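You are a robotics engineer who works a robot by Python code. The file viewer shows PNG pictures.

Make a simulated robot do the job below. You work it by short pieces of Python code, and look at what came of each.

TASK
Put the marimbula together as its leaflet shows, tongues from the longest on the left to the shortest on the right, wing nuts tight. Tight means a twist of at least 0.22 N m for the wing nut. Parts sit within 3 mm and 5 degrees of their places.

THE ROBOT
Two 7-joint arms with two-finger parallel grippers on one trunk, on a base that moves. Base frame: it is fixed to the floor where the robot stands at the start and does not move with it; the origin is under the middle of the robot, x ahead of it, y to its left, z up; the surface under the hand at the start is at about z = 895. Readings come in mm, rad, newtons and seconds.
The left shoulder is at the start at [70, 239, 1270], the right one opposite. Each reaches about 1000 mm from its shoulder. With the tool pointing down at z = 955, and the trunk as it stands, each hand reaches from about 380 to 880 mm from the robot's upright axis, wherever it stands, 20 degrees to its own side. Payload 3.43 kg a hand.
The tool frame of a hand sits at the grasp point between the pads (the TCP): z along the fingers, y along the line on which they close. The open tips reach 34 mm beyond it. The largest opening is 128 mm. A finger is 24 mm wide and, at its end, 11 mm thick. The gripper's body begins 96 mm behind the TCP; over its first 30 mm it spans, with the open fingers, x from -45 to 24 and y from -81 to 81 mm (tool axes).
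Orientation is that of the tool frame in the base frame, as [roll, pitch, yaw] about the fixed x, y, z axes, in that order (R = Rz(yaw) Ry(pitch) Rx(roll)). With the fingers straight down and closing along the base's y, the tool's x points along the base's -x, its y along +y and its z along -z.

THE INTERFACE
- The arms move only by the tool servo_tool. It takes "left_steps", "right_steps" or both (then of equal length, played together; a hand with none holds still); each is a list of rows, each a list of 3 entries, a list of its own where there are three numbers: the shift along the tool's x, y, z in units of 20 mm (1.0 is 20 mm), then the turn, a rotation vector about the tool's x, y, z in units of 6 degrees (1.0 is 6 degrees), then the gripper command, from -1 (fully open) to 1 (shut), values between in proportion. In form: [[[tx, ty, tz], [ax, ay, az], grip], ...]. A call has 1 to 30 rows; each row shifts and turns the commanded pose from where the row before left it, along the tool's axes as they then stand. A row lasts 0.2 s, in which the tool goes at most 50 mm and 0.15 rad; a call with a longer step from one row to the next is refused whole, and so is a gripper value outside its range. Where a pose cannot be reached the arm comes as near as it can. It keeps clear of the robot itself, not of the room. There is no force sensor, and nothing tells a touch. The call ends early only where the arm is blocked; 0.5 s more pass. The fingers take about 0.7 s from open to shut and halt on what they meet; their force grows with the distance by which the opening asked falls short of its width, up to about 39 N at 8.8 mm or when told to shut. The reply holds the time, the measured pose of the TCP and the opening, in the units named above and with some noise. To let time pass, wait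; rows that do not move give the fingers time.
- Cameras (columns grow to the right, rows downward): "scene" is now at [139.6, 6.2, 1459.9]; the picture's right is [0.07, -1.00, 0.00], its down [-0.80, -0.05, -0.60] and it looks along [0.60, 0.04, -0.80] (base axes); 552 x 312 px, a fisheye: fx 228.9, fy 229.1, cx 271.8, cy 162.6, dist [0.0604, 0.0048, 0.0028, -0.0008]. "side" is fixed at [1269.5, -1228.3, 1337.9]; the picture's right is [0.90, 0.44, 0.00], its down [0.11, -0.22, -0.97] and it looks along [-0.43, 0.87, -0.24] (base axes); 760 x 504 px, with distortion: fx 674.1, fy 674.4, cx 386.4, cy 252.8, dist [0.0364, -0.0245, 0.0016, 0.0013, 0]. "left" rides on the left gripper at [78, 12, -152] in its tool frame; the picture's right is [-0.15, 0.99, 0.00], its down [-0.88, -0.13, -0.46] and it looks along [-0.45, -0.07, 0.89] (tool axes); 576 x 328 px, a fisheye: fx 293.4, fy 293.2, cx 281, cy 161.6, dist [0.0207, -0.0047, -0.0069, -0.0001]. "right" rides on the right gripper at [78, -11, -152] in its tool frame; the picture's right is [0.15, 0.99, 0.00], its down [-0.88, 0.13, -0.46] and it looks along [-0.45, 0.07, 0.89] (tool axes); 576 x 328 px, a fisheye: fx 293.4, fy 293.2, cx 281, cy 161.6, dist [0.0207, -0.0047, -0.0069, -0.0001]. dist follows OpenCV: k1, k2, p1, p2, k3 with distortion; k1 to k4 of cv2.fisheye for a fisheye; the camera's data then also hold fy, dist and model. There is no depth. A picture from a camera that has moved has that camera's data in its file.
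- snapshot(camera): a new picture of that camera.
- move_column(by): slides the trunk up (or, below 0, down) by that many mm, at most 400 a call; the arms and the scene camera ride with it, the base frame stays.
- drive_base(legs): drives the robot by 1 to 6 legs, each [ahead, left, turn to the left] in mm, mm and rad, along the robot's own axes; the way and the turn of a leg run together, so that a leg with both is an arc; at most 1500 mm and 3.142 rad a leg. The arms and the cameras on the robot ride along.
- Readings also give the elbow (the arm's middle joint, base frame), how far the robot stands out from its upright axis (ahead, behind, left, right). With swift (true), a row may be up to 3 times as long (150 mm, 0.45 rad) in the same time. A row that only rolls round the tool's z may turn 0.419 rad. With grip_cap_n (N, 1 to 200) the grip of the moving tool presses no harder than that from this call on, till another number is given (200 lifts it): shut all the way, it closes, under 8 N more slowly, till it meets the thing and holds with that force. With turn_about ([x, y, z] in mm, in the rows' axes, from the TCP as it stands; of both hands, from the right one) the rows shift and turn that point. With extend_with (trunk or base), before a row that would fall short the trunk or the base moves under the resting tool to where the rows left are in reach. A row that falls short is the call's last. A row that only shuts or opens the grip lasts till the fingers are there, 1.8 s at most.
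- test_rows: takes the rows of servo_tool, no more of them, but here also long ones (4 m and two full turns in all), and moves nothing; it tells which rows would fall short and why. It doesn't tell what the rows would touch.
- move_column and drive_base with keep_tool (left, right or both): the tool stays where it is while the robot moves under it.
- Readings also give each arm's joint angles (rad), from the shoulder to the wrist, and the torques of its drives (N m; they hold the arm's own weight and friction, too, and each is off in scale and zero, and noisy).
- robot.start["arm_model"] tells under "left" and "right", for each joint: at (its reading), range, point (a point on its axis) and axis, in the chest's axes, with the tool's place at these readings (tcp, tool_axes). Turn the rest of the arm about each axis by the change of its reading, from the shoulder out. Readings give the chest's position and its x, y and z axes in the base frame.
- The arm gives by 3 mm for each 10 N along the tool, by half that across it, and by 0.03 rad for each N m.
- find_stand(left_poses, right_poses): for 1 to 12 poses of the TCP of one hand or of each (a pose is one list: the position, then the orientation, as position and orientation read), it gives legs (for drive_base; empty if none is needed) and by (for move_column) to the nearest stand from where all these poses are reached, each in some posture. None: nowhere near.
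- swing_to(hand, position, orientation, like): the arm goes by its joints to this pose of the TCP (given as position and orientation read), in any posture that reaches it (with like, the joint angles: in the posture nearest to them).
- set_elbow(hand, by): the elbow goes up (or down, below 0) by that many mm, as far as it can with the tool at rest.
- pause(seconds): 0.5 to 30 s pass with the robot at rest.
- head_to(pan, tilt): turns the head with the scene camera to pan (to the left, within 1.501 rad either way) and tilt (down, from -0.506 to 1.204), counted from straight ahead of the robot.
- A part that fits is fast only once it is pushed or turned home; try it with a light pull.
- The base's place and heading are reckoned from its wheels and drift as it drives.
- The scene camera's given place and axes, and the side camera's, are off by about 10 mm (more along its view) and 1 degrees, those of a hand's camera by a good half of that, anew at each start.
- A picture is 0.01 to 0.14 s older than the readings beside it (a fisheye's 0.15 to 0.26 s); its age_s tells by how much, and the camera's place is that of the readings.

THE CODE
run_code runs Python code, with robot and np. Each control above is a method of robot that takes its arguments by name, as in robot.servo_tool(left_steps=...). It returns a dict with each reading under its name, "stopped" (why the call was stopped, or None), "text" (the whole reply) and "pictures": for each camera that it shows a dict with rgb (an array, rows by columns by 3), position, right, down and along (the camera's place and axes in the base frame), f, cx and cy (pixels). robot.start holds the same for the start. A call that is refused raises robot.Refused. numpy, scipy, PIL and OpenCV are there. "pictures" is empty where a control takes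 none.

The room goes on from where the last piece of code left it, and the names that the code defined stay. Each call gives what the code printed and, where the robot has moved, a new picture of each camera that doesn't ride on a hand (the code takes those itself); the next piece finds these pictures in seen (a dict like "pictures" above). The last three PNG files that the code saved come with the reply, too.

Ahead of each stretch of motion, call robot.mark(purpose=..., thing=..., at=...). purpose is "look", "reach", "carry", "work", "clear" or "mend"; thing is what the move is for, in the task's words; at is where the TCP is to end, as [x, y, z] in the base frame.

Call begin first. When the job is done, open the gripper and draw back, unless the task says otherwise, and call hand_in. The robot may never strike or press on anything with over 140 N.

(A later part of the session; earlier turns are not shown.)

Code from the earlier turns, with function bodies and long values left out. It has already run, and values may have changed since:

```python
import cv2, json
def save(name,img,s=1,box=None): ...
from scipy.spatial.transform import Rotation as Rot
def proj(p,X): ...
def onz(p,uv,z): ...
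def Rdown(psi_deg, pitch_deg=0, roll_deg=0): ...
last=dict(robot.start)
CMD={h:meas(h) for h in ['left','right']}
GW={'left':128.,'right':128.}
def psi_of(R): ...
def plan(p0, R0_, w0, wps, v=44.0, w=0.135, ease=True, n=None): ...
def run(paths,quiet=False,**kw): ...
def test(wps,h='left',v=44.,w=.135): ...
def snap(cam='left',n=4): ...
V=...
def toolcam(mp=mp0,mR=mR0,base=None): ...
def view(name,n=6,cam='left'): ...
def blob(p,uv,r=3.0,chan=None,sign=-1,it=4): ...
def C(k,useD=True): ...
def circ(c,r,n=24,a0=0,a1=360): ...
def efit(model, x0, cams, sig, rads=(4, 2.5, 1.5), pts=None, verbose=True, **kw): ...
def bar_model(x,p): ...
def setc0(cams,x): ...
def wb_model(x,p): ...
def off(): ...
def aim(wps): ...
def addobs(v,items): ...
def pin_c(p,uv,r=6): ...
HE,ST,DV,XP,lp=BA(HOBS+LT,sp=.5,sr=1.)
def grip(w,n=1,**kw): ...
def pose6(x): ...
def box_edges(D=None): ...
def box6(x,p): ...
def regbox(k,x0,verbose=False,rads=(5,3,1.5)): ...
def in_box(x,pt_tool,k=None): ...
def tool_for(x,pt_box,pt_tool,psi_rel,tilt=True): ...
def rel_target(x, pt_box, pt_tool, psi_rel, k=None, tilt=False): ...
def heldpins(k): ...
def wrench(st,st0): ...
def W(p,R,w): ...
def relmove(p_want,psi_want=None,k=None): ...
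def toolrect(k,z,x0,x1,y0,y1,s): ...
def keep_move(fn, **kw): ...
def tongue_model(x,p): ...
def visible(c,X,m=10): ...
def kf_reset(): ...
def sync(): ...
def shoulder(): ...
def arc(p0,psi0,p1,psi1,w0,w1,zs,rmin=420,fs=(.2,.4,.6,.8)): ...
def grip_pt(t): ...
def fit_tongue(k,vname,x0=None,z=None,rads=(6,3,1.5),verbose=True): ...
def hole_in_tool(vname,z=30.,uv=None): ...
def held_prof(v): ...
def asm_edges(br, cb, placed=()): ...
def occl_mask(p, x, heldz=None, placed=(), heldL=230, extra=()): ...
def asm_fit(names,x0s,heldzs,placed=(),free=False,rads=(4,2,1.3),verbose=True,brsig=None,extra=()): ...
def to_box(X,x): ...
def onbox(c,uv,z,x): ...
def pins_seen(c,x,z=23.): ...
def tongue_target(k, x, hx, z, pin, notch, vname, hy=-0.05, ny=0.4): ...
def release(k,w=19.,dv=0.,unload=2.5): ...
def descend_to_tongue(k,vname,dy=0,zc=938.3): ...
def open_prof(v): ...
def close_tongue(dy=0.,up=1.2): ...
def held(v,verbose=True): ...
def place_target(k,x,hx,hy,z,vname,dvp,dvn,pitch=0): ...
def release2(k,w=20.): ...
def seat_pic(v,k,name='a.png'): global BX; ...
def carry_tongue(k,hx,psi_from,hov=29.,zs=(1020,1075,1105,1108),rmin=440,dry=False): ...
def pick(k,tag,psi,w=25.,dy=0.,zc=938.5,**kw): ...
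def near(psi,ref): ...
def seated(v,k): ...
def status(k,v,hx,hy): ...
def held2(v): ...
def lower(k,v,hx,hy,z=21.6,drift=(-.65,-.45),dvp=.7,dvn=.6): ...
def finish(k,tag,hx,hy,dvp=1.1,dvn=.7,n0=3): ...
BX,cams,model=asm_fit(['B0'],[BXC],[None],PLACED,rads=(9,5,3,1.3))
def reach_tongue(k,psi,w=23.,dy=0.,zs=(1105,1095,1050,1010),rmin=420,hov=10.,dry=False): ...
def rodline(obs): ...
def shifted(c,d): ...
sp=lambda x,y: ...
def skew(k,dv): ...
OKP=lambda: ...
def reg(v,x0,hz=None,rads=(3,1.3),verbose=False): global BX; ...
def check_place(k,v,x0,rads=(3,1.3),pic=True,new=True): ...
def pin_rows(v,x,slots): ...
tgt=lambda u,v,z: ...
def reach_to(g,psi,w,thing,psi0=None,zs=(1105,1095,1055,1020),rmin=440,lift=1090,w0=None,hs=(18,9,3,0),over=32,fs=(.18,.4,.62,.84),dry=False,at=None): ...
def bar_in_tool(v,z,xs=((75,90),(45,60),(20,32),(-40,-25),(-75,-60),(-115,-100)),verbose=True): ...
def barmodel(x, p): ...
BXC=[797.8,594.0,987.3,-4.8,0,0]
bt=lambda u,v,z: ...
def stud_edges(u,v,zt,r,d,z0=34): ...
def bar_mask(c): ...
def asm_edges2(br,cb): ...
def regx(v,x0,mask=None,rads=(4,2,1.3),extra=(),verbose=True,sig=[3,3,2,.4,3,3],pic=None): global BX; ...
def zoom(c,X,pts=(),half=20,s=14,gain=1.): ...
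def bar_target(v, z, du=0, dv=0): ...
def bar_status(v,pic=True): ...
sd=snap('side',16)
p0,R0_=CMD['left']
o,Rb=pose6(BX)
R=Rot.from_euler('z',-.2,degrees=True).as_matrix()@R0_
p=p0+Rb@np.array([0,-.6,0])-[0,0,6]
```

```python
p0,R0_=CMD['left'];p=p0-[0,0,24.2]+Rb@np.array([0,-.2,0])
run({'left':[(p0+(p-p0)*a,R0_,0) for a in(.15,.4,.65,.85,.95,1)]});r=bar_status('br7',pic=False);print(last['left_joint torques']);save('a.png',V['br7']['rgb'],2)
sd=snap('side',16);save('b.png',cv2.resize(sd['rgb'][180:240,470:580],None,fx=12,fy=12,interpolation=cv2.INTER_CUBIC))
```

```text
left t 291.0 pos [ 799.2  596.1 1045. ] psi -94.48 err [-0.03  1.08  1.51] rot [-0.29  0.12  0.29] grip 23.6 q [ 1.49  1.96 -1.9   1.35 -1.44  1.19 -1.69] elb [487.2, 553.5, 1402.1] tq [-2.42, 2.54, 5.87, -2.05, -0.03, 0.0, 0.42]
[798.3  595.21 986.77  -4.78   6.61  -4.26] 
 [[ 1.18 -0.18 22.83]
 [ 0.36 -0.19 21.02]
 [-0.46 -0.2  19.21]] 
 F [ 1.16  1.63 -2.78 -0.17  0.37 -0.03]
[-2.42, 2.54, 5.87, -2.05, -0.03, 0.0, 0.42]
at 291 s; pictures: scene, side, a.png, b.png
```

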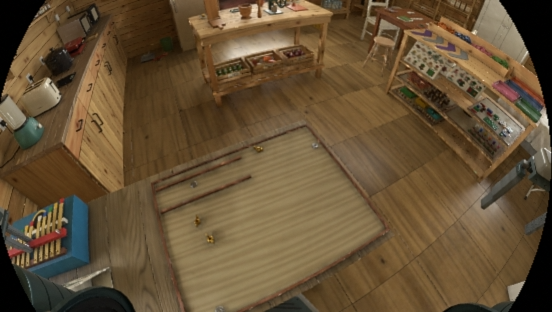

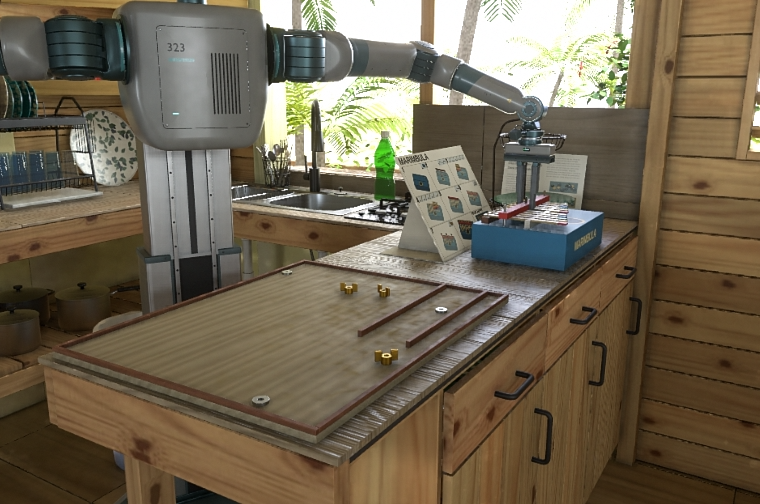

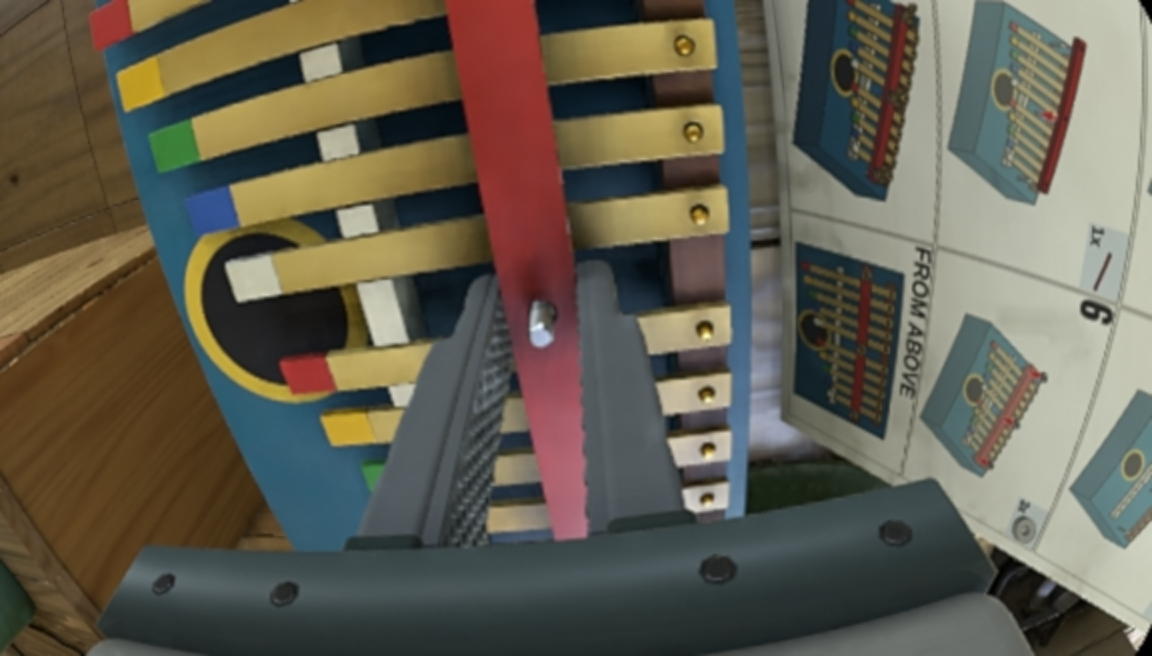

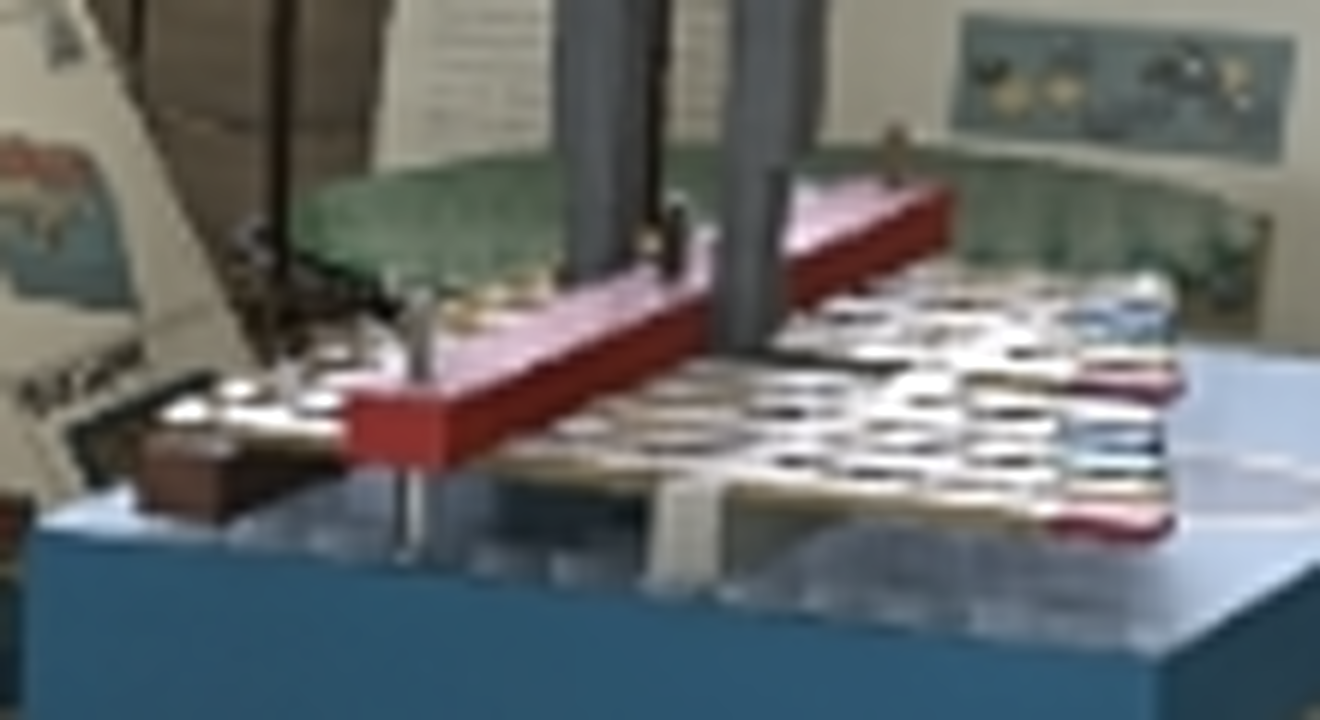

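```python
p0,R0_=CMD['left'];p=p0-[0,0,2.8]
robot.mark(purpose='work',thing='red pressure bar',at=[float(a) for a in p])
run({'left':[(p0-[0,0,1.5],R0_,0),(p,R0_,0)]});r=bar_status('br8',pic=False)
robot.mark(purpose='clear',thing='red pressure bar',at=[float(a) for a in p+[0,0,45]])
run({'left':[(p+[0,0,1.5],R0_,34),(p+[0,0,3],R0_,34)]});view('br9');bar_in_tool('br9',21.5);save('a.png',V['br9']['rgb'],2)
W2=np.array([809.6,-48.4])
if reach_to([*W2,953],-4.7,34,'washer',zs=(1095,1080,1045,1010),at=[*W2,940]):
    view('w20');save('b.png',V['w20']['rgb'],2);c=C('w20');save('c.png',zoom(c,[*W2,910.8],half=35,s=10))
```

```text
left t 291.6 pos [ 799.1  596.1 1044.9] psi -94.48 err [-0.13  1.08  4.21] rot [-0.29  0.12  0.29] grip 23.6 q [ 1.49  1.96 -1.9   1.35 -1.44  1.19 -1.7 ] elb [487.1, 551.0, 1404.0] tq [-1.8, 1.28, 4.24, -1.6, 0.23, -0.18, 0.4]
[798.23 595.   987.96  -4.72   6.55  -5.13] 
 [[ 0.96  0.03 21.53]
 [ 0.32  0.01 19.73]
 [-0.33  0.   17.93]] 
 F [ 2.67  1.33 -9.   -0.39  0.52 -0.05]
left t 292.6 pos [ 799.9  596.  1044.5] psi -94.60 err [0.67 0.98 0.81] rot [ 0.04 -0.09  0.17] grip 33.5 q [ 1.49  1.96 -1.89  1.36 -1.46  1.19 -1.68] elb [481.5, 552.2, 1399.4] tq [-2.87, 3.51, 6.69, -1.79, 0.01, 0.09, 0.5]
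[[-11.53  -0.01  50.     0.1 ]
 [ 13.3   -0.1   50.     0.11]]
20 every row is in reach
left t 298.1 pos [807.7 -47.1 954. ] psi -4.87 err [-1.9  1.3  1. ] rot [ 0.08 -0.18 -0.17] grip 33.5 q [ 1.28  0.95 -1.76  1.84 -1.87  1.22  1.47] elb [769.8, 265.4, 1319.0] tq [20.27, 5.52, 6.67, 1.78, 0.05, 0.04, 0.22]
at 298 s; pictures: scene, side, a.png, b.png, c.png
```

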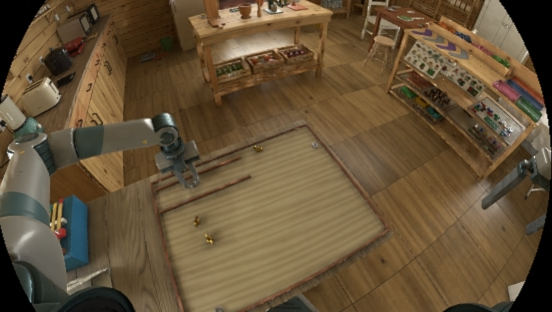

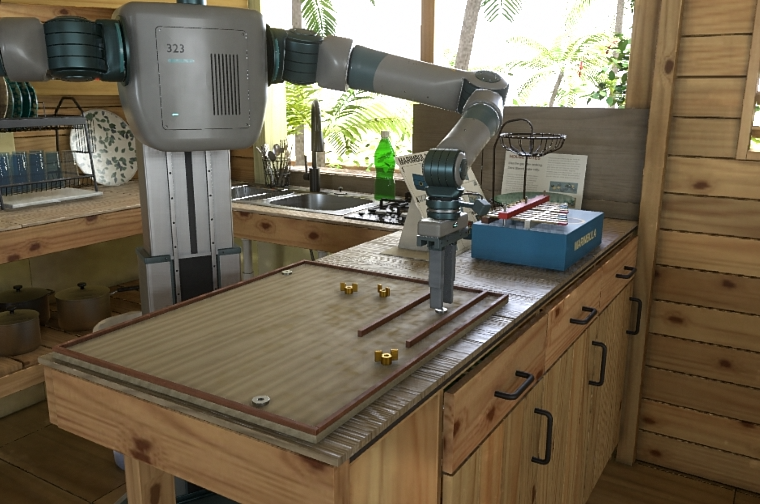

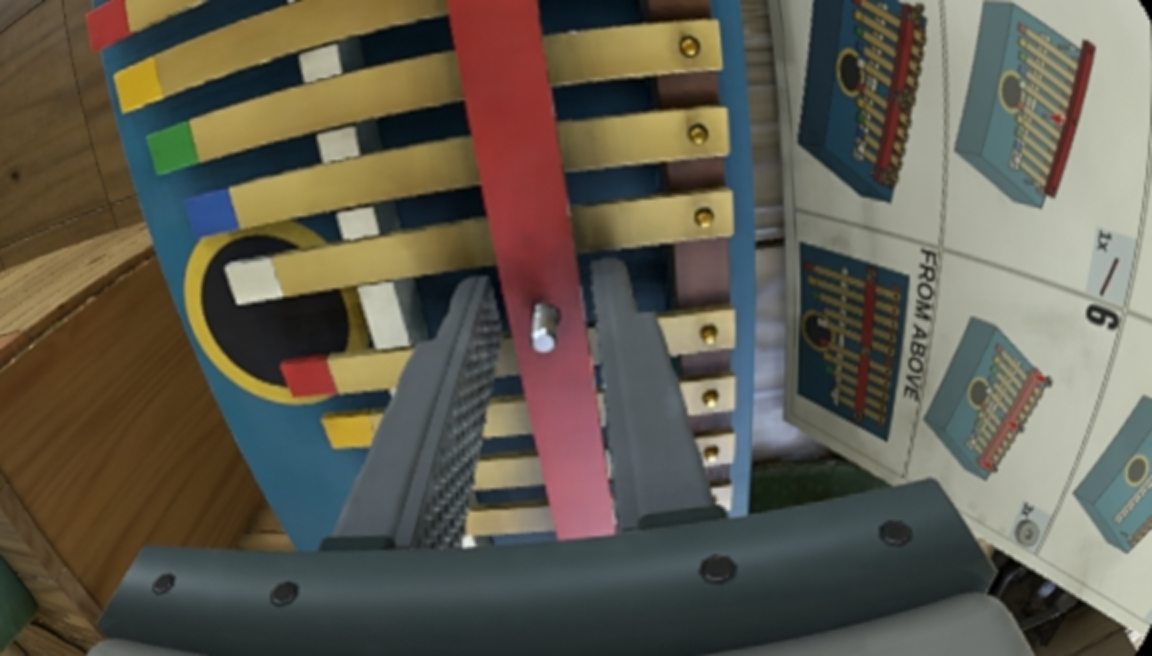

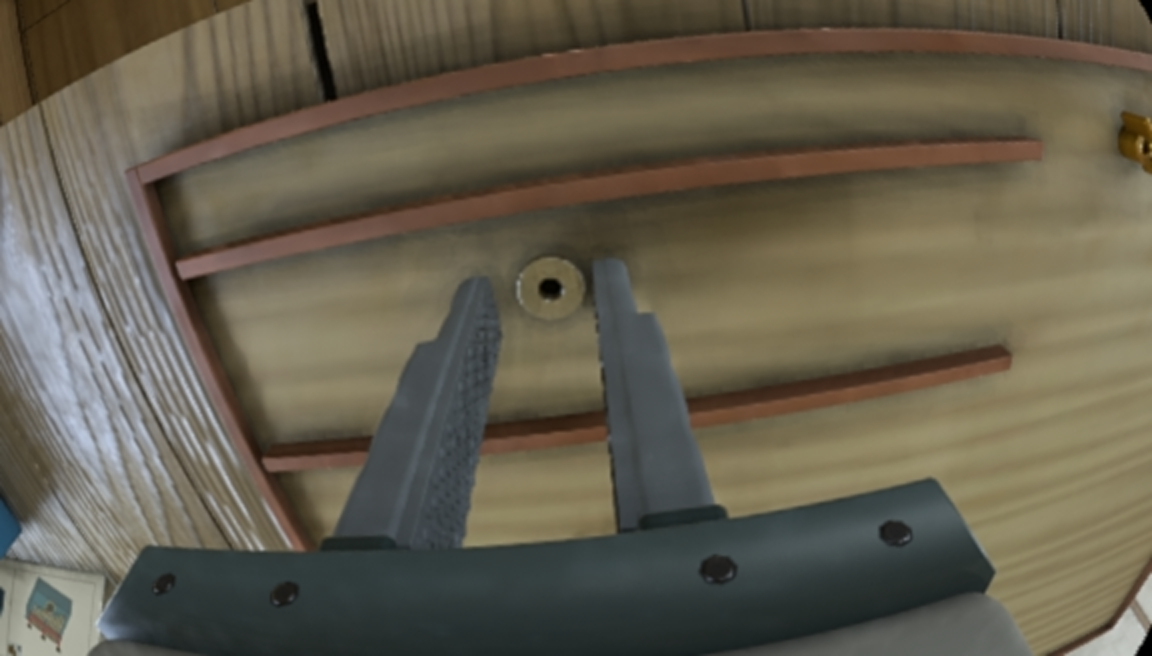

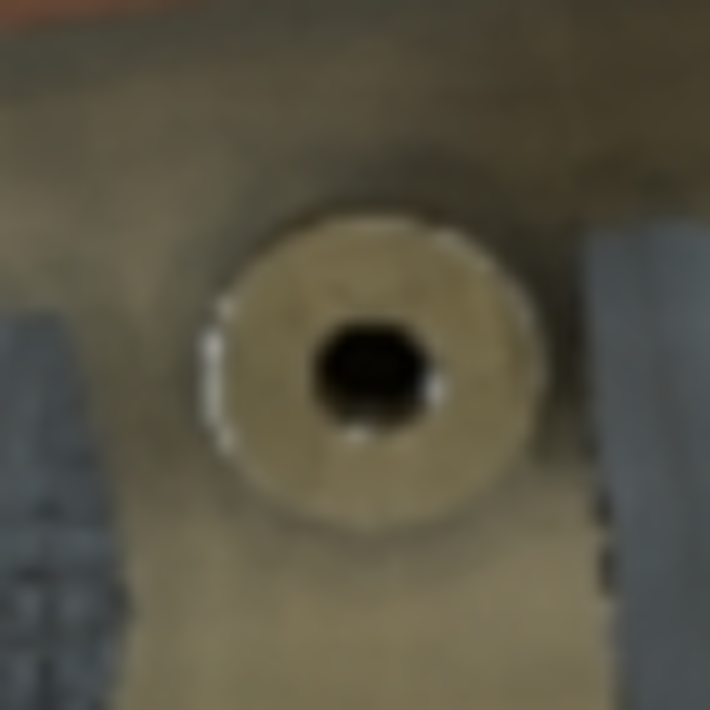

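```python
def fit_washer(c,x0,z,verbose=True,R_=np.eye(3),rads=(3,1.5),r0=(12.7,4.5),arcs=((0,360),)):
    def m(y,p):
        Xs=[];Ts=[]
        for a0,a1 in arcs: a,t=circ((y[0],y[1],z),y[2],int((a1-a0)/9),a0,a1);Xs.append(a);Ts.append(t)
        b,s=circ((y[0],y[1],z),y[3],20);return np.vstack(Xs+[b]),np.vstack(Ts+[s])
    y=efit(m,[x0[0],x0[1],*r0],[c],[3,3,.5,.5],rads=rads,verbose=False,usemask=False)
    if verbose: print('washer',y)
    return y,m(y,c)[0]
def find_washer(v,W,z=911.):
    c=C(v);h=blob(c,proj(c,[*W,z])[0],11,it=3);h=blob(c,h,7);H=onz(c,h,z);y,X=fit_washer(c,H,z);print('blob',H);return y,zoom(c,[y[0],y[1],z],[(X,(255,0,0))],half=30,s=10)
def grab_washer(tag,y,zc=938.6,psi=None):
    p,Rc=relmove([y[0],y[1],940],psi,tag+'0');p0=CMD['left'][0];p[2]=zc;w=GW['left'];print(p-p0)
    run({'left':[(np.r_[p[:2],p0[2]+(p[2]-p0[2])*a],Rc,w) for a in(.2,.6,1)]})
    view(tag+'1');tc=toolcam(HE['p'],HE['R'],V[tag+'1']);h=blob(tc,proj(tc,[0,0,29.5])[0],9,it=3);H=onz(tc,h,29.5);y1,X=fit_washer(tc,H,29.5);print(wrench(last,V[tag+'0']['state']));return y1
y,z1=find_washer('w20',W2);y1=grab_washer('w2',y)
tc=toolcam(HE['p'],HE['R'],V['w21']);save('a.png',np.hstack([z1,zoom(tc,[0,0,30],half=30,s=10)]))
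```

```text
washer [807.56 -48.82  12.2    4.1 ]
blob [807.9  -48.86 911.  ]
[ -0.14  -1.72 -14.53]
left t 299.2 pos [811.4 -49.6 941.3] psi -4.98 err [2.23 0.38 2.7 ] rot [-0.05 -0.15 -0.27] grip 33.3 q [ 1.25  0.93 -1.76  1.81 -1.88  1.2   1.46] elb [769.5, 260.6, 1309.2] tq [17.84, 3.53, 5.59, 0.64, -0.02, -0.62, 0.32]
washer [-0.84  0.27 12.06  4.07]
[ 2.28 -3.76 -7.85  0.22  0.38  0.11]
at 299 s; pictures: scene, side, a.png
```

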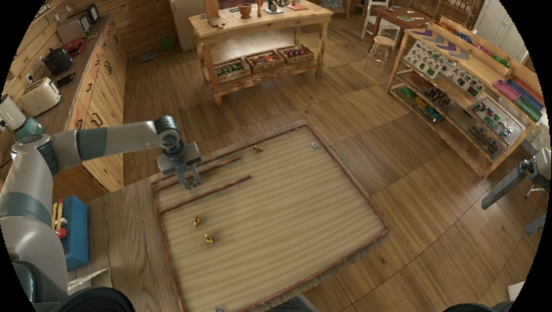

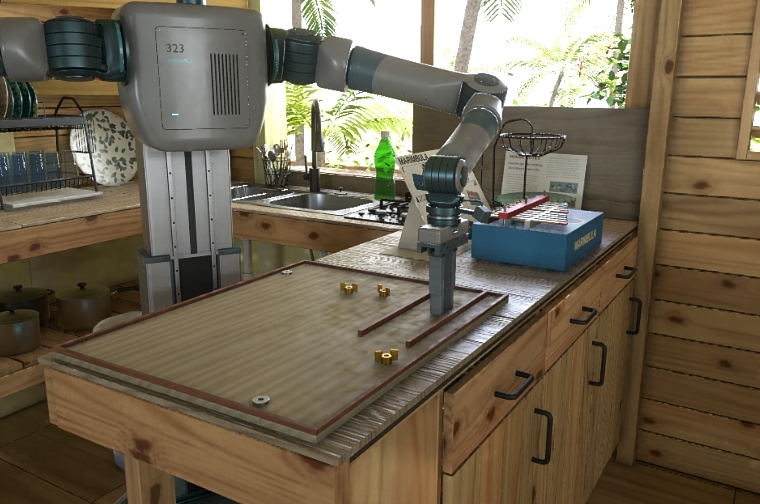

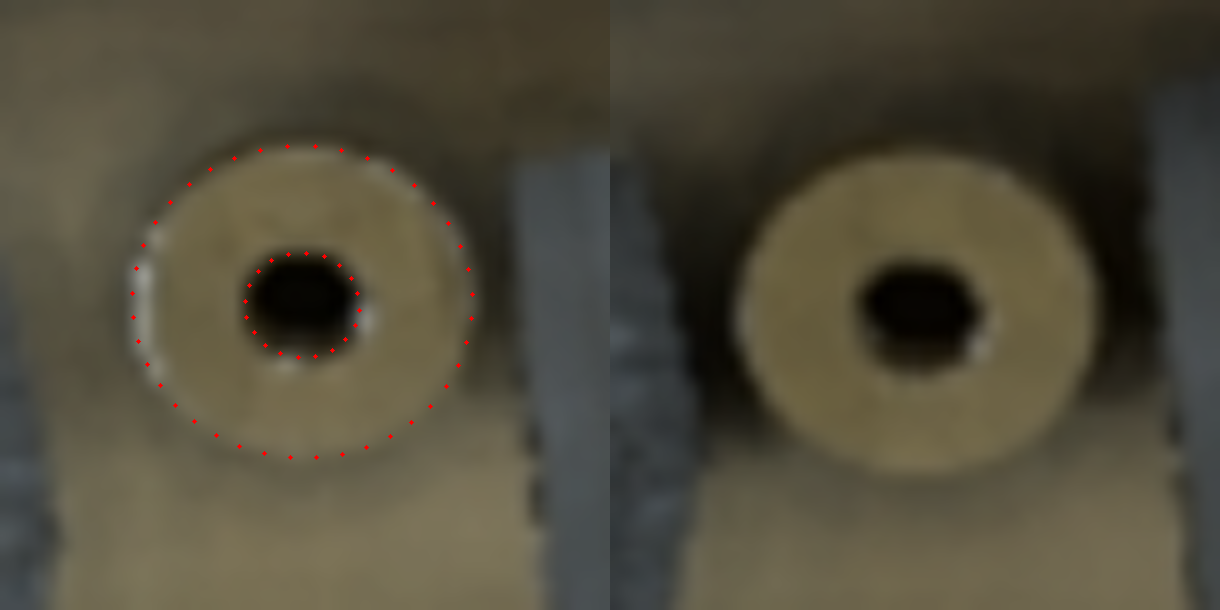

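```python
close_tongue(0,up=1.2);view('w22');tc=toolcam(HE['p'],HE['R'],V['w22'])
ARC=((-60,60),(120,240))
y2,X=fit_washer(tc,y1,29.5,r0=(12.06,4.2),arcs=ARC);save('a.png',zoom(tc,[0,0,30],[(X,(255,0,0))],half=30,s=10,gain=1.5));print(wrench(last,V['w20']['state']))
sd=snap('side',12);save('b.png',np.hstack([cv2.resize(sd['rgb'][385:415,240:280],None,fx=16,fy=16,interpolation=cv2.INTER_CUBIC),cv2.resize(sd['rgb'][342:372,366:406],None,fx=16,fy=16,interpolation=cv2.INTER_CUBIC)]))
```

```text
left t 299.9 pos [811.7 -49.9 941.3] psi -4.98 err [2.53 0.08 1.5 ] rot [-0.04 -0.04 -0.27] grip 22.5 q [ 1.25  0.94 -1.75  1.81 -1.88  1.2   1.46] elb [769.5, 260.6, 1309.2] tq [18.15, 4.68, 5.64, 0.98, -0.09, -0.3, 0.37]
washer [-1.11  0.12 12.04  4.1 ]
[ 1.1  -1.86 -5.76  0.1   0.04  0.15]
at 300 s; pictures: scene, side, a.png, b.png
```

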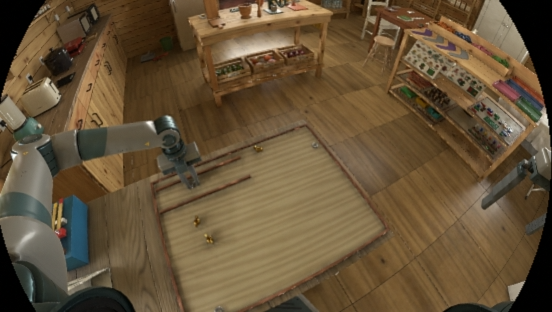

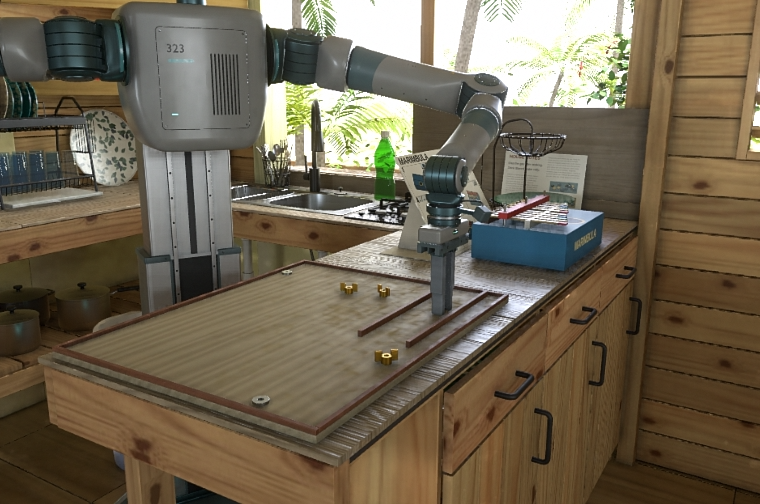

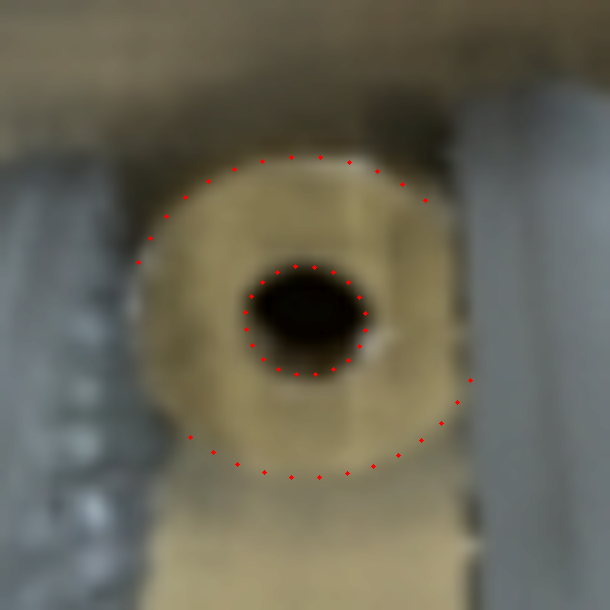

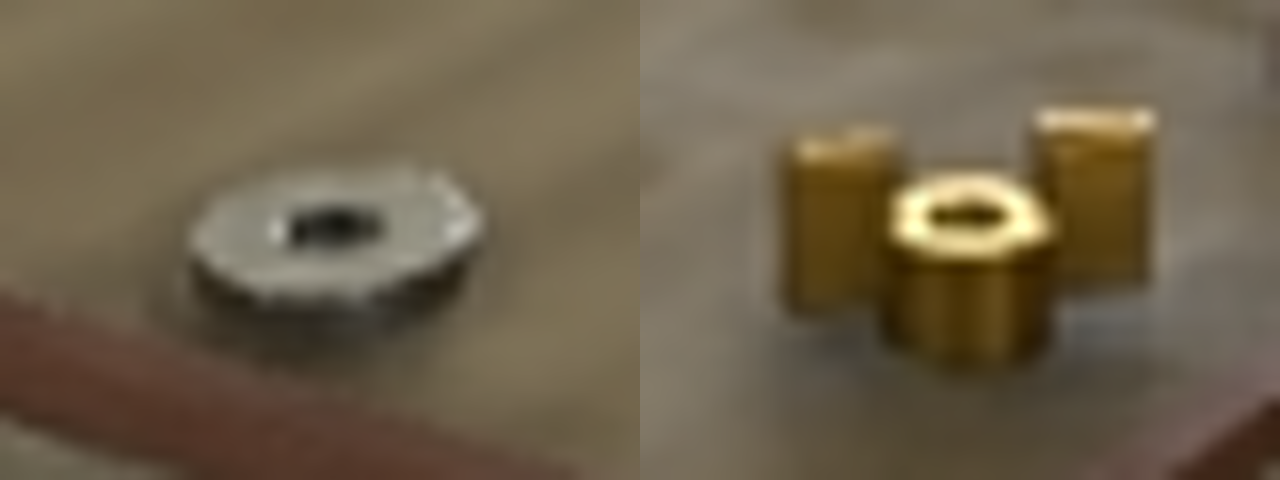

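```python
BAREX=[[(u,v,z) for u in(-11.5,13.5) for v in(a,a+21.5) for z in(20,36.5)] for a in np.arange(-172,172,21.5)]
STUD={1:-156,2:0,3:156}
def carry_to(n,pt_tool,psi1,thing,hov=60.,psi_from=None,zs=(1015,1065,1095,1100),rmin=440,uv=(1.2,.2),zend=36,fs=(.15,.38,.6,.82),dry=False,topz=1100):
    o,Rb=pose6(BXC);Rt=Rdown(psi1);pt=o+Rb@np.array([uv[0],STUD[n]+uv[1],hov])-Rt@np.array(pt_tool,float);p,R=CMD['left'];psi_from=psi_of(R) if psi_from is None else psi_from
    top=pt.copy();top[2]=max(topz,pt[2]+21)
    wps=([(p+[0,0,25],R,0)] if p[2]<1000 else [])+arc(p,psi_from,top,psi1,0,0,zs,rmin=rmin,fs=fs)
    wps[-1]=(wps[-1][0],Rdown(psi1+(psi_from-psi1)*.08),0)
    wps+=[(top,Rt,0),(pt+[0,0,14],Rt,0)]
    path=plan(p,R,0,wps);path=path[:-1]+[(pt+[0,0,h],Rt,0) for h in (13,7,3,1,0)]
    t=test(wps+[(pt-[0,0,hov-zend],Rt,0)])
    if dry or 'every row' not in t['text']: print([np.round(w[0]) for w in wps]);return False
    robot.mark(purpose='carry',thing=thing,at=[float(a) for a in pt-[0,0,hov-zend]])
    run({'left':path});sync();return True
def held_mask(r=13,z0=29,z1=34):
    def f(c):
        tc=toolcam(HE['p'],HE['R']);q=np.zeros(c['rgb'].shape[:2],np.uint8);P_=np.vstack([circ((0,0,z),r+2,16)[0] for z in(z0,z1)])
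        cv2.fillConvexPoly(q,cv2.convexHull(np.round(proj(tc,P_)).astype(np.int32)),255);return q
    return f
def washer_status(v,n,y0,suv=(1.2,.2),x0=None,new=True,pic='a.png',ref=None):
    if new: view(v)
    c=regx(v,BX if x0 is None else x0,held_mask(),rads=(3,1.3) if x0 is None else (5,3,1.3),extra=BAREX,verbose=x0 is not None,pic='c.png' if x0 is not None else None)
    tc=toolcam(HE['p'],HE['R'],V[v]);y,X=fit_washer(tc,y0,30,r0=(12.06,4.2),arcs=ARC,rads=(2,1.3))
    r=in_box(BX,[[y0[0],y0[1],34]],v)[0]-[suv[0],STUD[n]+suv[1],0];print(' box',BX,'\n washer bottom du,dv,z',r, ('F',wrench(last,V[ref]['state'])) if ref else '')
    o,Rb=pose6(BX);save(pic,zoom(c,c['tcp']+c['Rt']@[0,0,34],[(circ((suv[0],STUD[n]+suv[1],54.2),3.9,16)[0]@Rb.T+o,(0,255,0)),(X@c['Rt'].T+c['tcp'],(255,0,0))],half=32,s=12,gain=1.2))
    return r,y
HW=np.array([-1.34,.1])
BXC=[798.3,595.,987.3,-4.8,0,0]
if carry_to(2,[*HW,34],-4.8,'washer',hov=61):
    r,y=washer_status('w23',2,HW,x0=BXC)
```

```text
19 every row is in reach
left t 305.2 pos [ 801.1  596.1 1080.6] psi -4.98 err [ 0.24  1.01 -1.7 ] rot [-0.04 -0.05 -0.18] grip 22.5 q [ 1.47  1.99 -1.77  1.38 -1.47  1.29 -0.11] elb [476.1, 557.6, 1408.7] tq [-1.95, 3.6, 7.45, -0.97, 0.0, -0.18, 0.38]
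fit [797.97 593.86 985.41  -5.     1.73   6.07] 
 sd [0.06 0.14 0.08 0.03 1.16 0.95] med [(137, 0.19)]
washer [-1.32  0.07 12.04  4.25]
 box [797.97 593.86 985.41  -5.     1.73   6.07] 
 washer bottom du,dv,z [ 0.04  2.28 61.19]
at 305 s; pictures: scene, side, c.png, a.png
```

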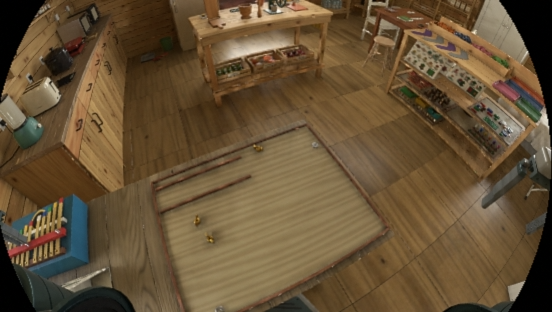

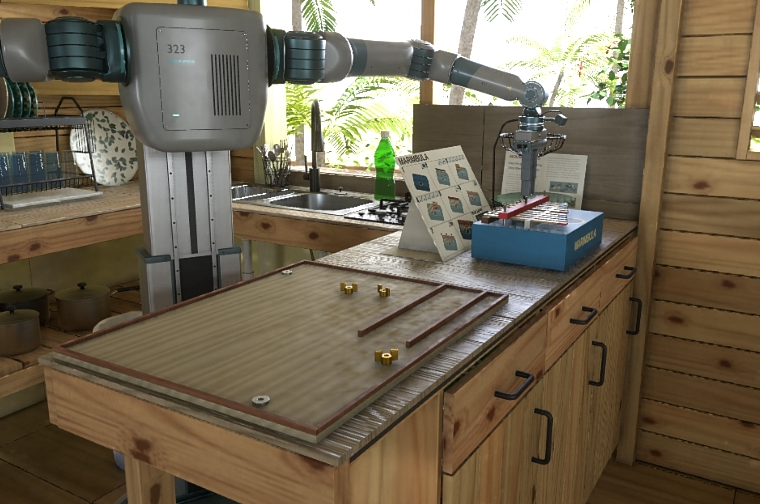

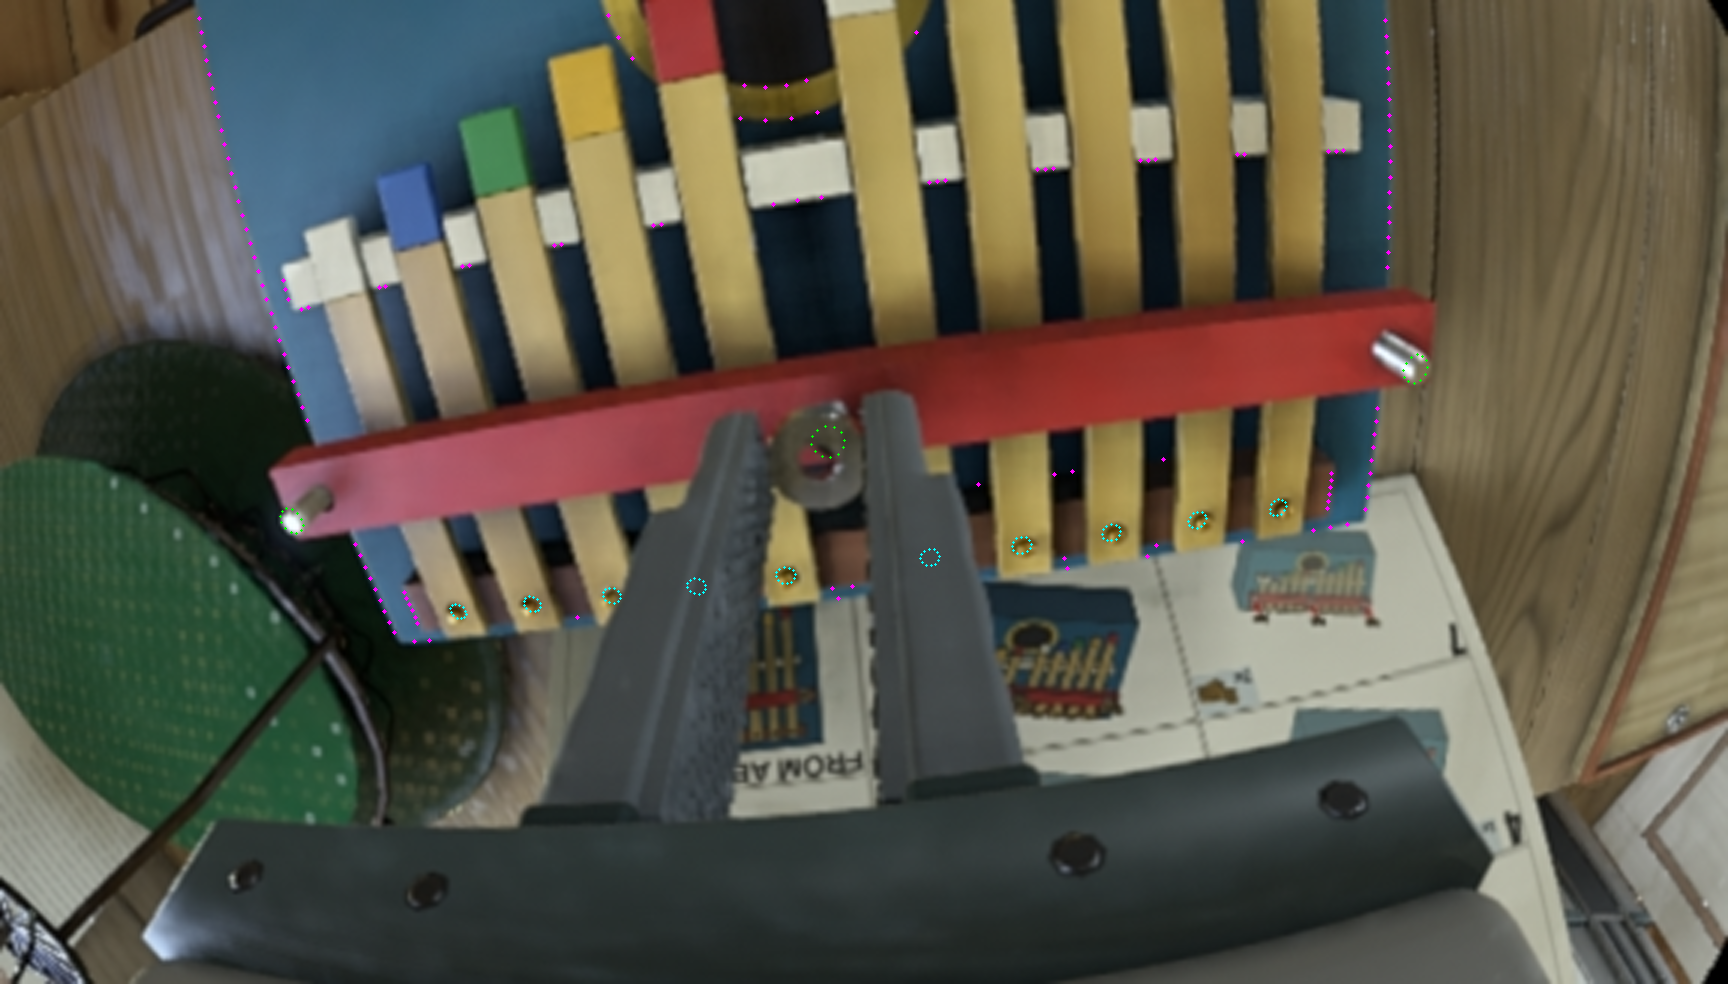

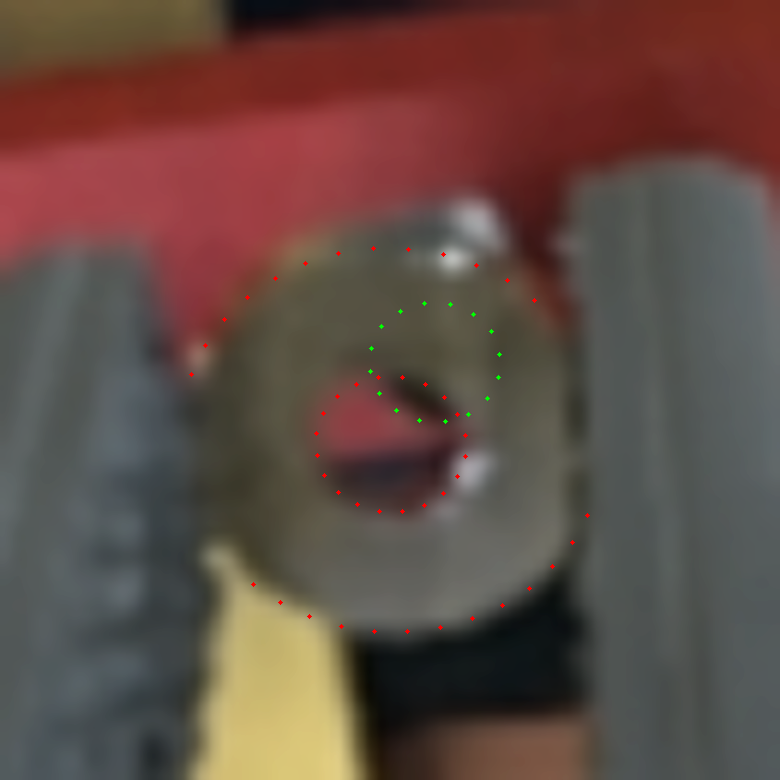

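```python
def trim(r,z,gain=1.,fs=(.3,.7,1),dpsi=0.):
    p0,R0_=CMD['left'];o,Rb=pose6([*BX[:4],0,0]);p=p0+Rb@np.array([-r[0]*gain,-r[1]*gain,z-r[2]]);R=Rot.from_euler('z',dpsi,degrees=True).as_matrix()@R0_
    run({'left':[(np.r_[p[:2],p0[2]+(p[2]-p0[2])*a],R,GW['left']) for a in fs]})
trim(r,55.8);r,y=washer_status('w24',2,HW,ref='w23')
if np.hypot(*r[:2])<1.1:
    trim(r,48,gain=.6,fs=(.1,.4,.7,1));r,y=washer_status('w25',2,HW,ref='w23',pic='b.png')
```

```text
left t 306.2 pos [ 800.2  592.9 1078.4] psi -4.98 err [-0.5  -0.03  1.71] rot [-0.03 -0.05 -0.17] grip 22.5 q [ 1.46  1.98 -1.78  1.39 -1.47  1.27 -0.1 ] elb [479.7, 558.1, 1408.6] tq [-1.97, 2.96, 7.3, -2.43, 0.02, 0.02, 0.21]
washer [-1.31  0.14 12.14  4.23]
 box [797.43 594.66 987.27  -4.99   0.93   6.04] 
 washer bottom du,dv,z [ 0.06 -1.78 57.14] ('F', array([ 1.83,  3.76, -0.03, -0.92,  0.61, -0.16]))
at 306 s; pictures: scene, side, a.png
```

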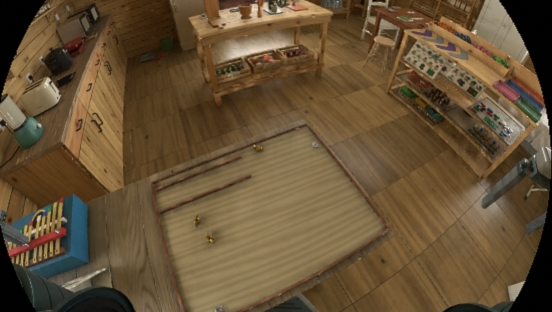

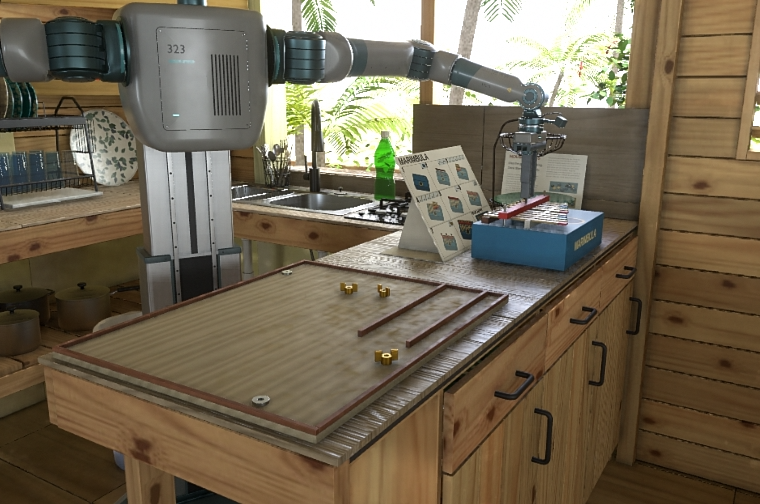

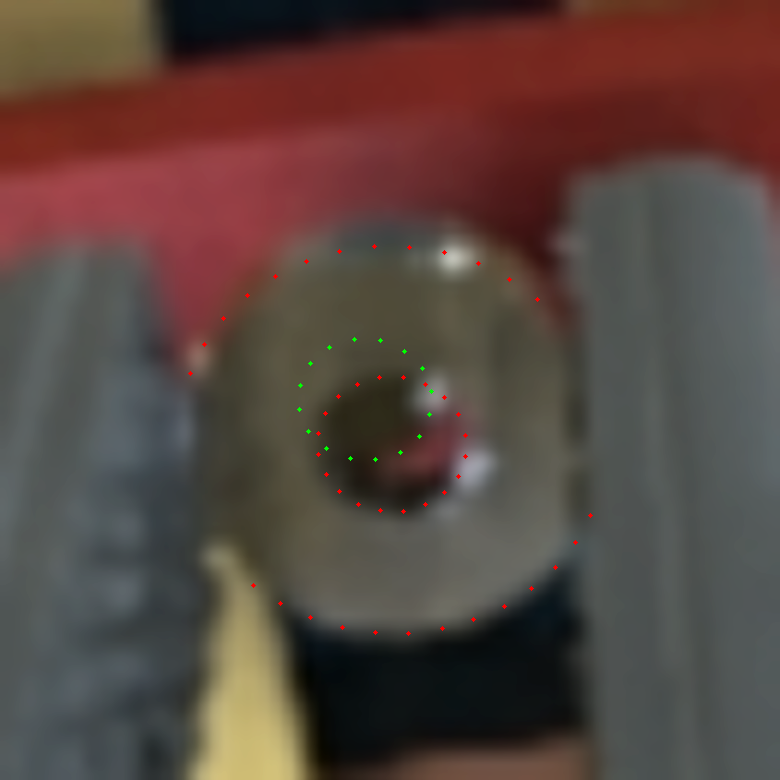

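```python
trim(r,55.3,gain=.75,fs=(.5,1));r,y=washer_status('w25',2,HW,ref='w23')
if np.hypot(*r[:2])<1.1:
    trim(r,48,gain=.5,fs=(.1,.4,.7,1));r,y=washer_status('w26',2,HW,ref='w23',pic='b.png')
```

```text
left t 306.9 pos [ 800.1  593.4 1078.4] psi -4.87 err [-0.67 -0.86  3.55] rot [-0.15 -0.1  -0.06] grip 22.5 q [ 1.46  1.98 -1.78  1.39 -1.47  1.27 -0.11] elb [479.7, 558.1, 1408.6] tq [-2.29, 4.6, 4.62, -1.55, -0.14, 0.09, 0.4]
washer [-1.34  0.08 12.11  4.26]
 box [796.28 594.88 988.02  -4.86   0.06   6.64] 
 washer bottom du,dv,z [ 1.08 -1.54 56.39] ('F', array([-1.01,  2.06, -6.72, -0.34,  0.02,  0.02]))
at 307 s; pictures: scene, side, a.png
```

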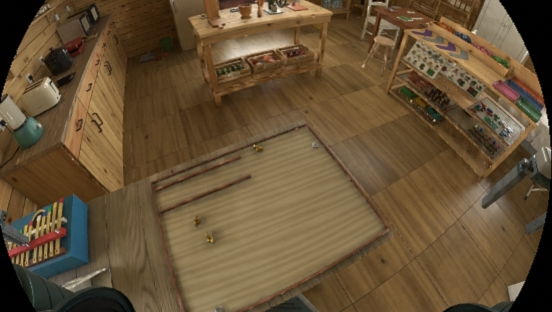

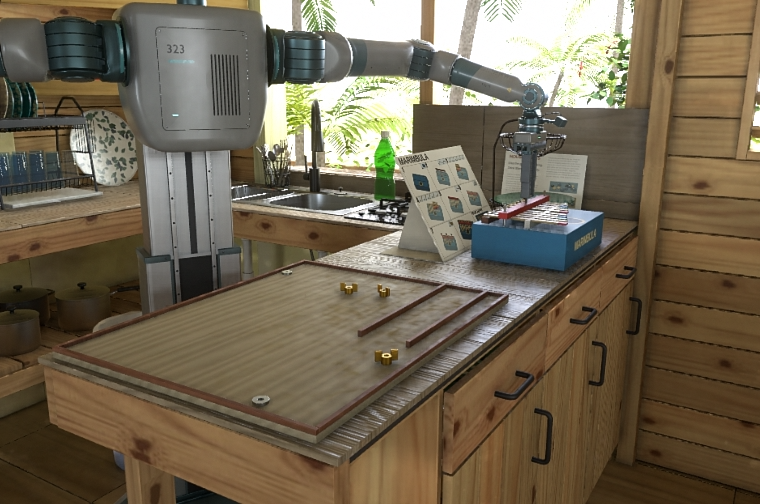

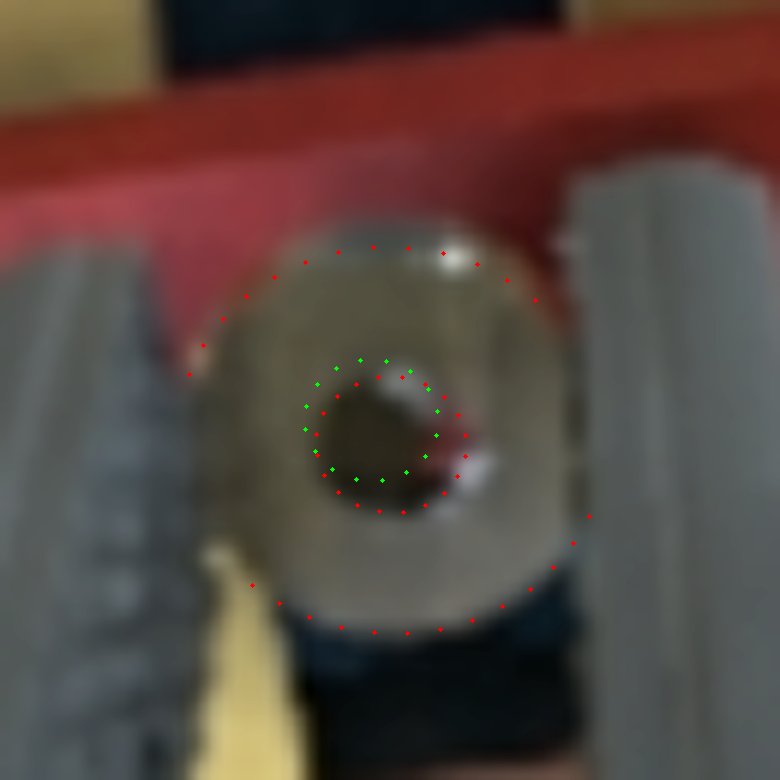

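```python
trim(r,51.5,gain=.85,fs=(.05,.35,.7,1));r,y=washer_status('w26',2,HW,ref='w23')
```

```text
left t 308.2 pos [ 801.5  595.6 1070.3] psi -4.87 err [ 1.54 -0.05  0.34] rot [-0.15 -0.1  -0.06] grip 22.5 q [ 1.46  1.98 -1.8   1.38 -1.46  1.25 -0.11] elb [477.1, 554.5, 1407.1] tq [-2.98, 5.95, 5.45, -2.42, -0.27, -0.06, 0.31]
washer [-1.16  0.13 12.25  4.26]
 box [798.88 594.01 986.75  -5.12   4.32   1.63] 
 washer bottom du,dv,z [-0.08  1.64 49.54] ('F', array([-1.37,  4.28, -4.41, -0.73, -0.2 , -0.06]))
at 308 s; pictures: scene, side, a.png
```

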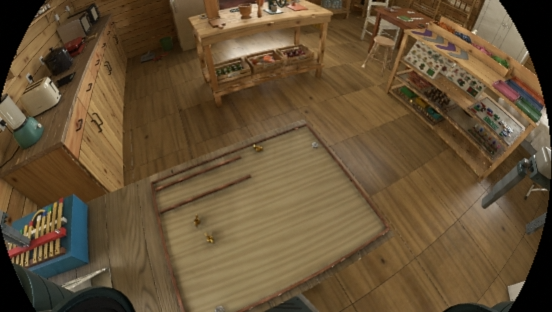

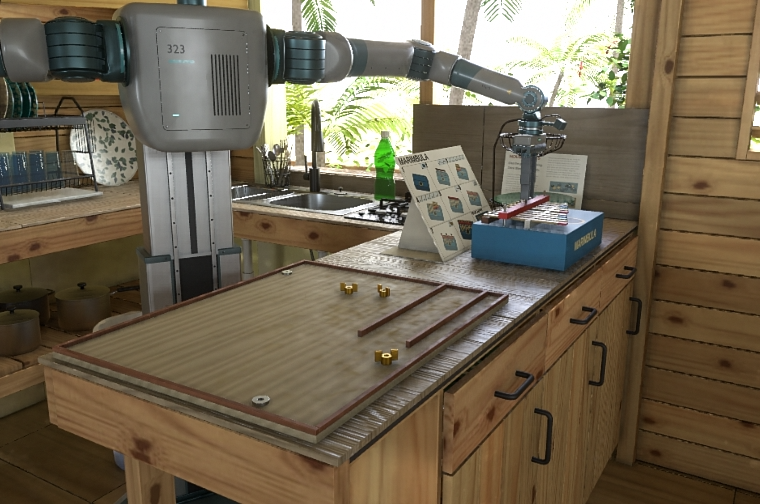

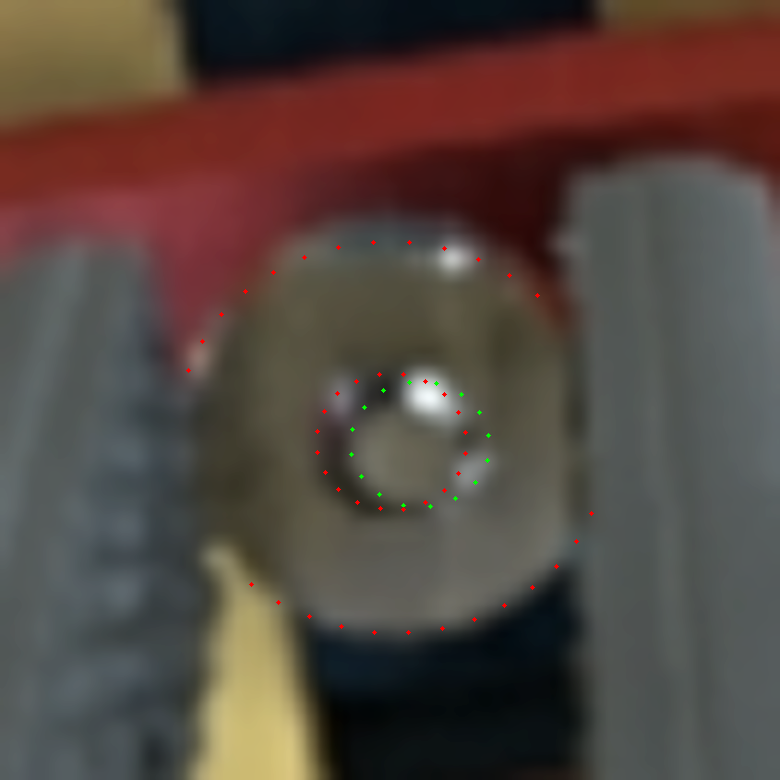

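```python
trim(r,36.2,gain=.6,fs=(.25,.6,.85,1));r,y=washer_status('w27',2,HW,ref='w23')
p,R=CMD['left'];robot.mark(purpose='clear',thing='washer',at=[float(a) for a in p+[0,0,45]])
run({'left':[(p+[0,0,.5],R,32),(p+[0,0,2],R,32)]});view('w28');save('b.png',V['w28']['rgb'],2)
```

```text
left t 309.5 pos [ 798.8  596.8 1058.7] psi -4.87 err [-1.12  2.14  2.08] rot [-0.08  0.01 -0.06] grip 22.5 q [ 1.5   1.97 -1.85  1.37 -1.47  1.24 -0.11] elb [482.7, 554.5, 1406.0] tq [-2.21, 3.16, 5.15, -2.2, -0.12, -0.19, 0.49]
washer [-1.15  0.2  12.3   3.4 ]
 box [796.78 594.92 986.44  -5.03   6.46   2.98] 
 washer bottom du,dv,z [-0.81  1.94 38.25] ('F', array([ 1.99,  3.34, -6.98, -0.6 ,  0.44,  0.12]))
left t 310.3 pos [ 798.6  596.9 1058.7] psi -4.87 err [-1.32  2.24  0.08] rot [-0.08  0.01 -0.06] grip 31.4 q [ 1.5   1.97 -1.85  1.37 -1.47  1.24 -0.11] elb [481.2, 555.4, 1404.6] tq [-3.44, 1.49, 5.85, -1.19, 0.12, 0.26, 0.36]
at 310 s; pictures: scene, side, a.png, b.png
```

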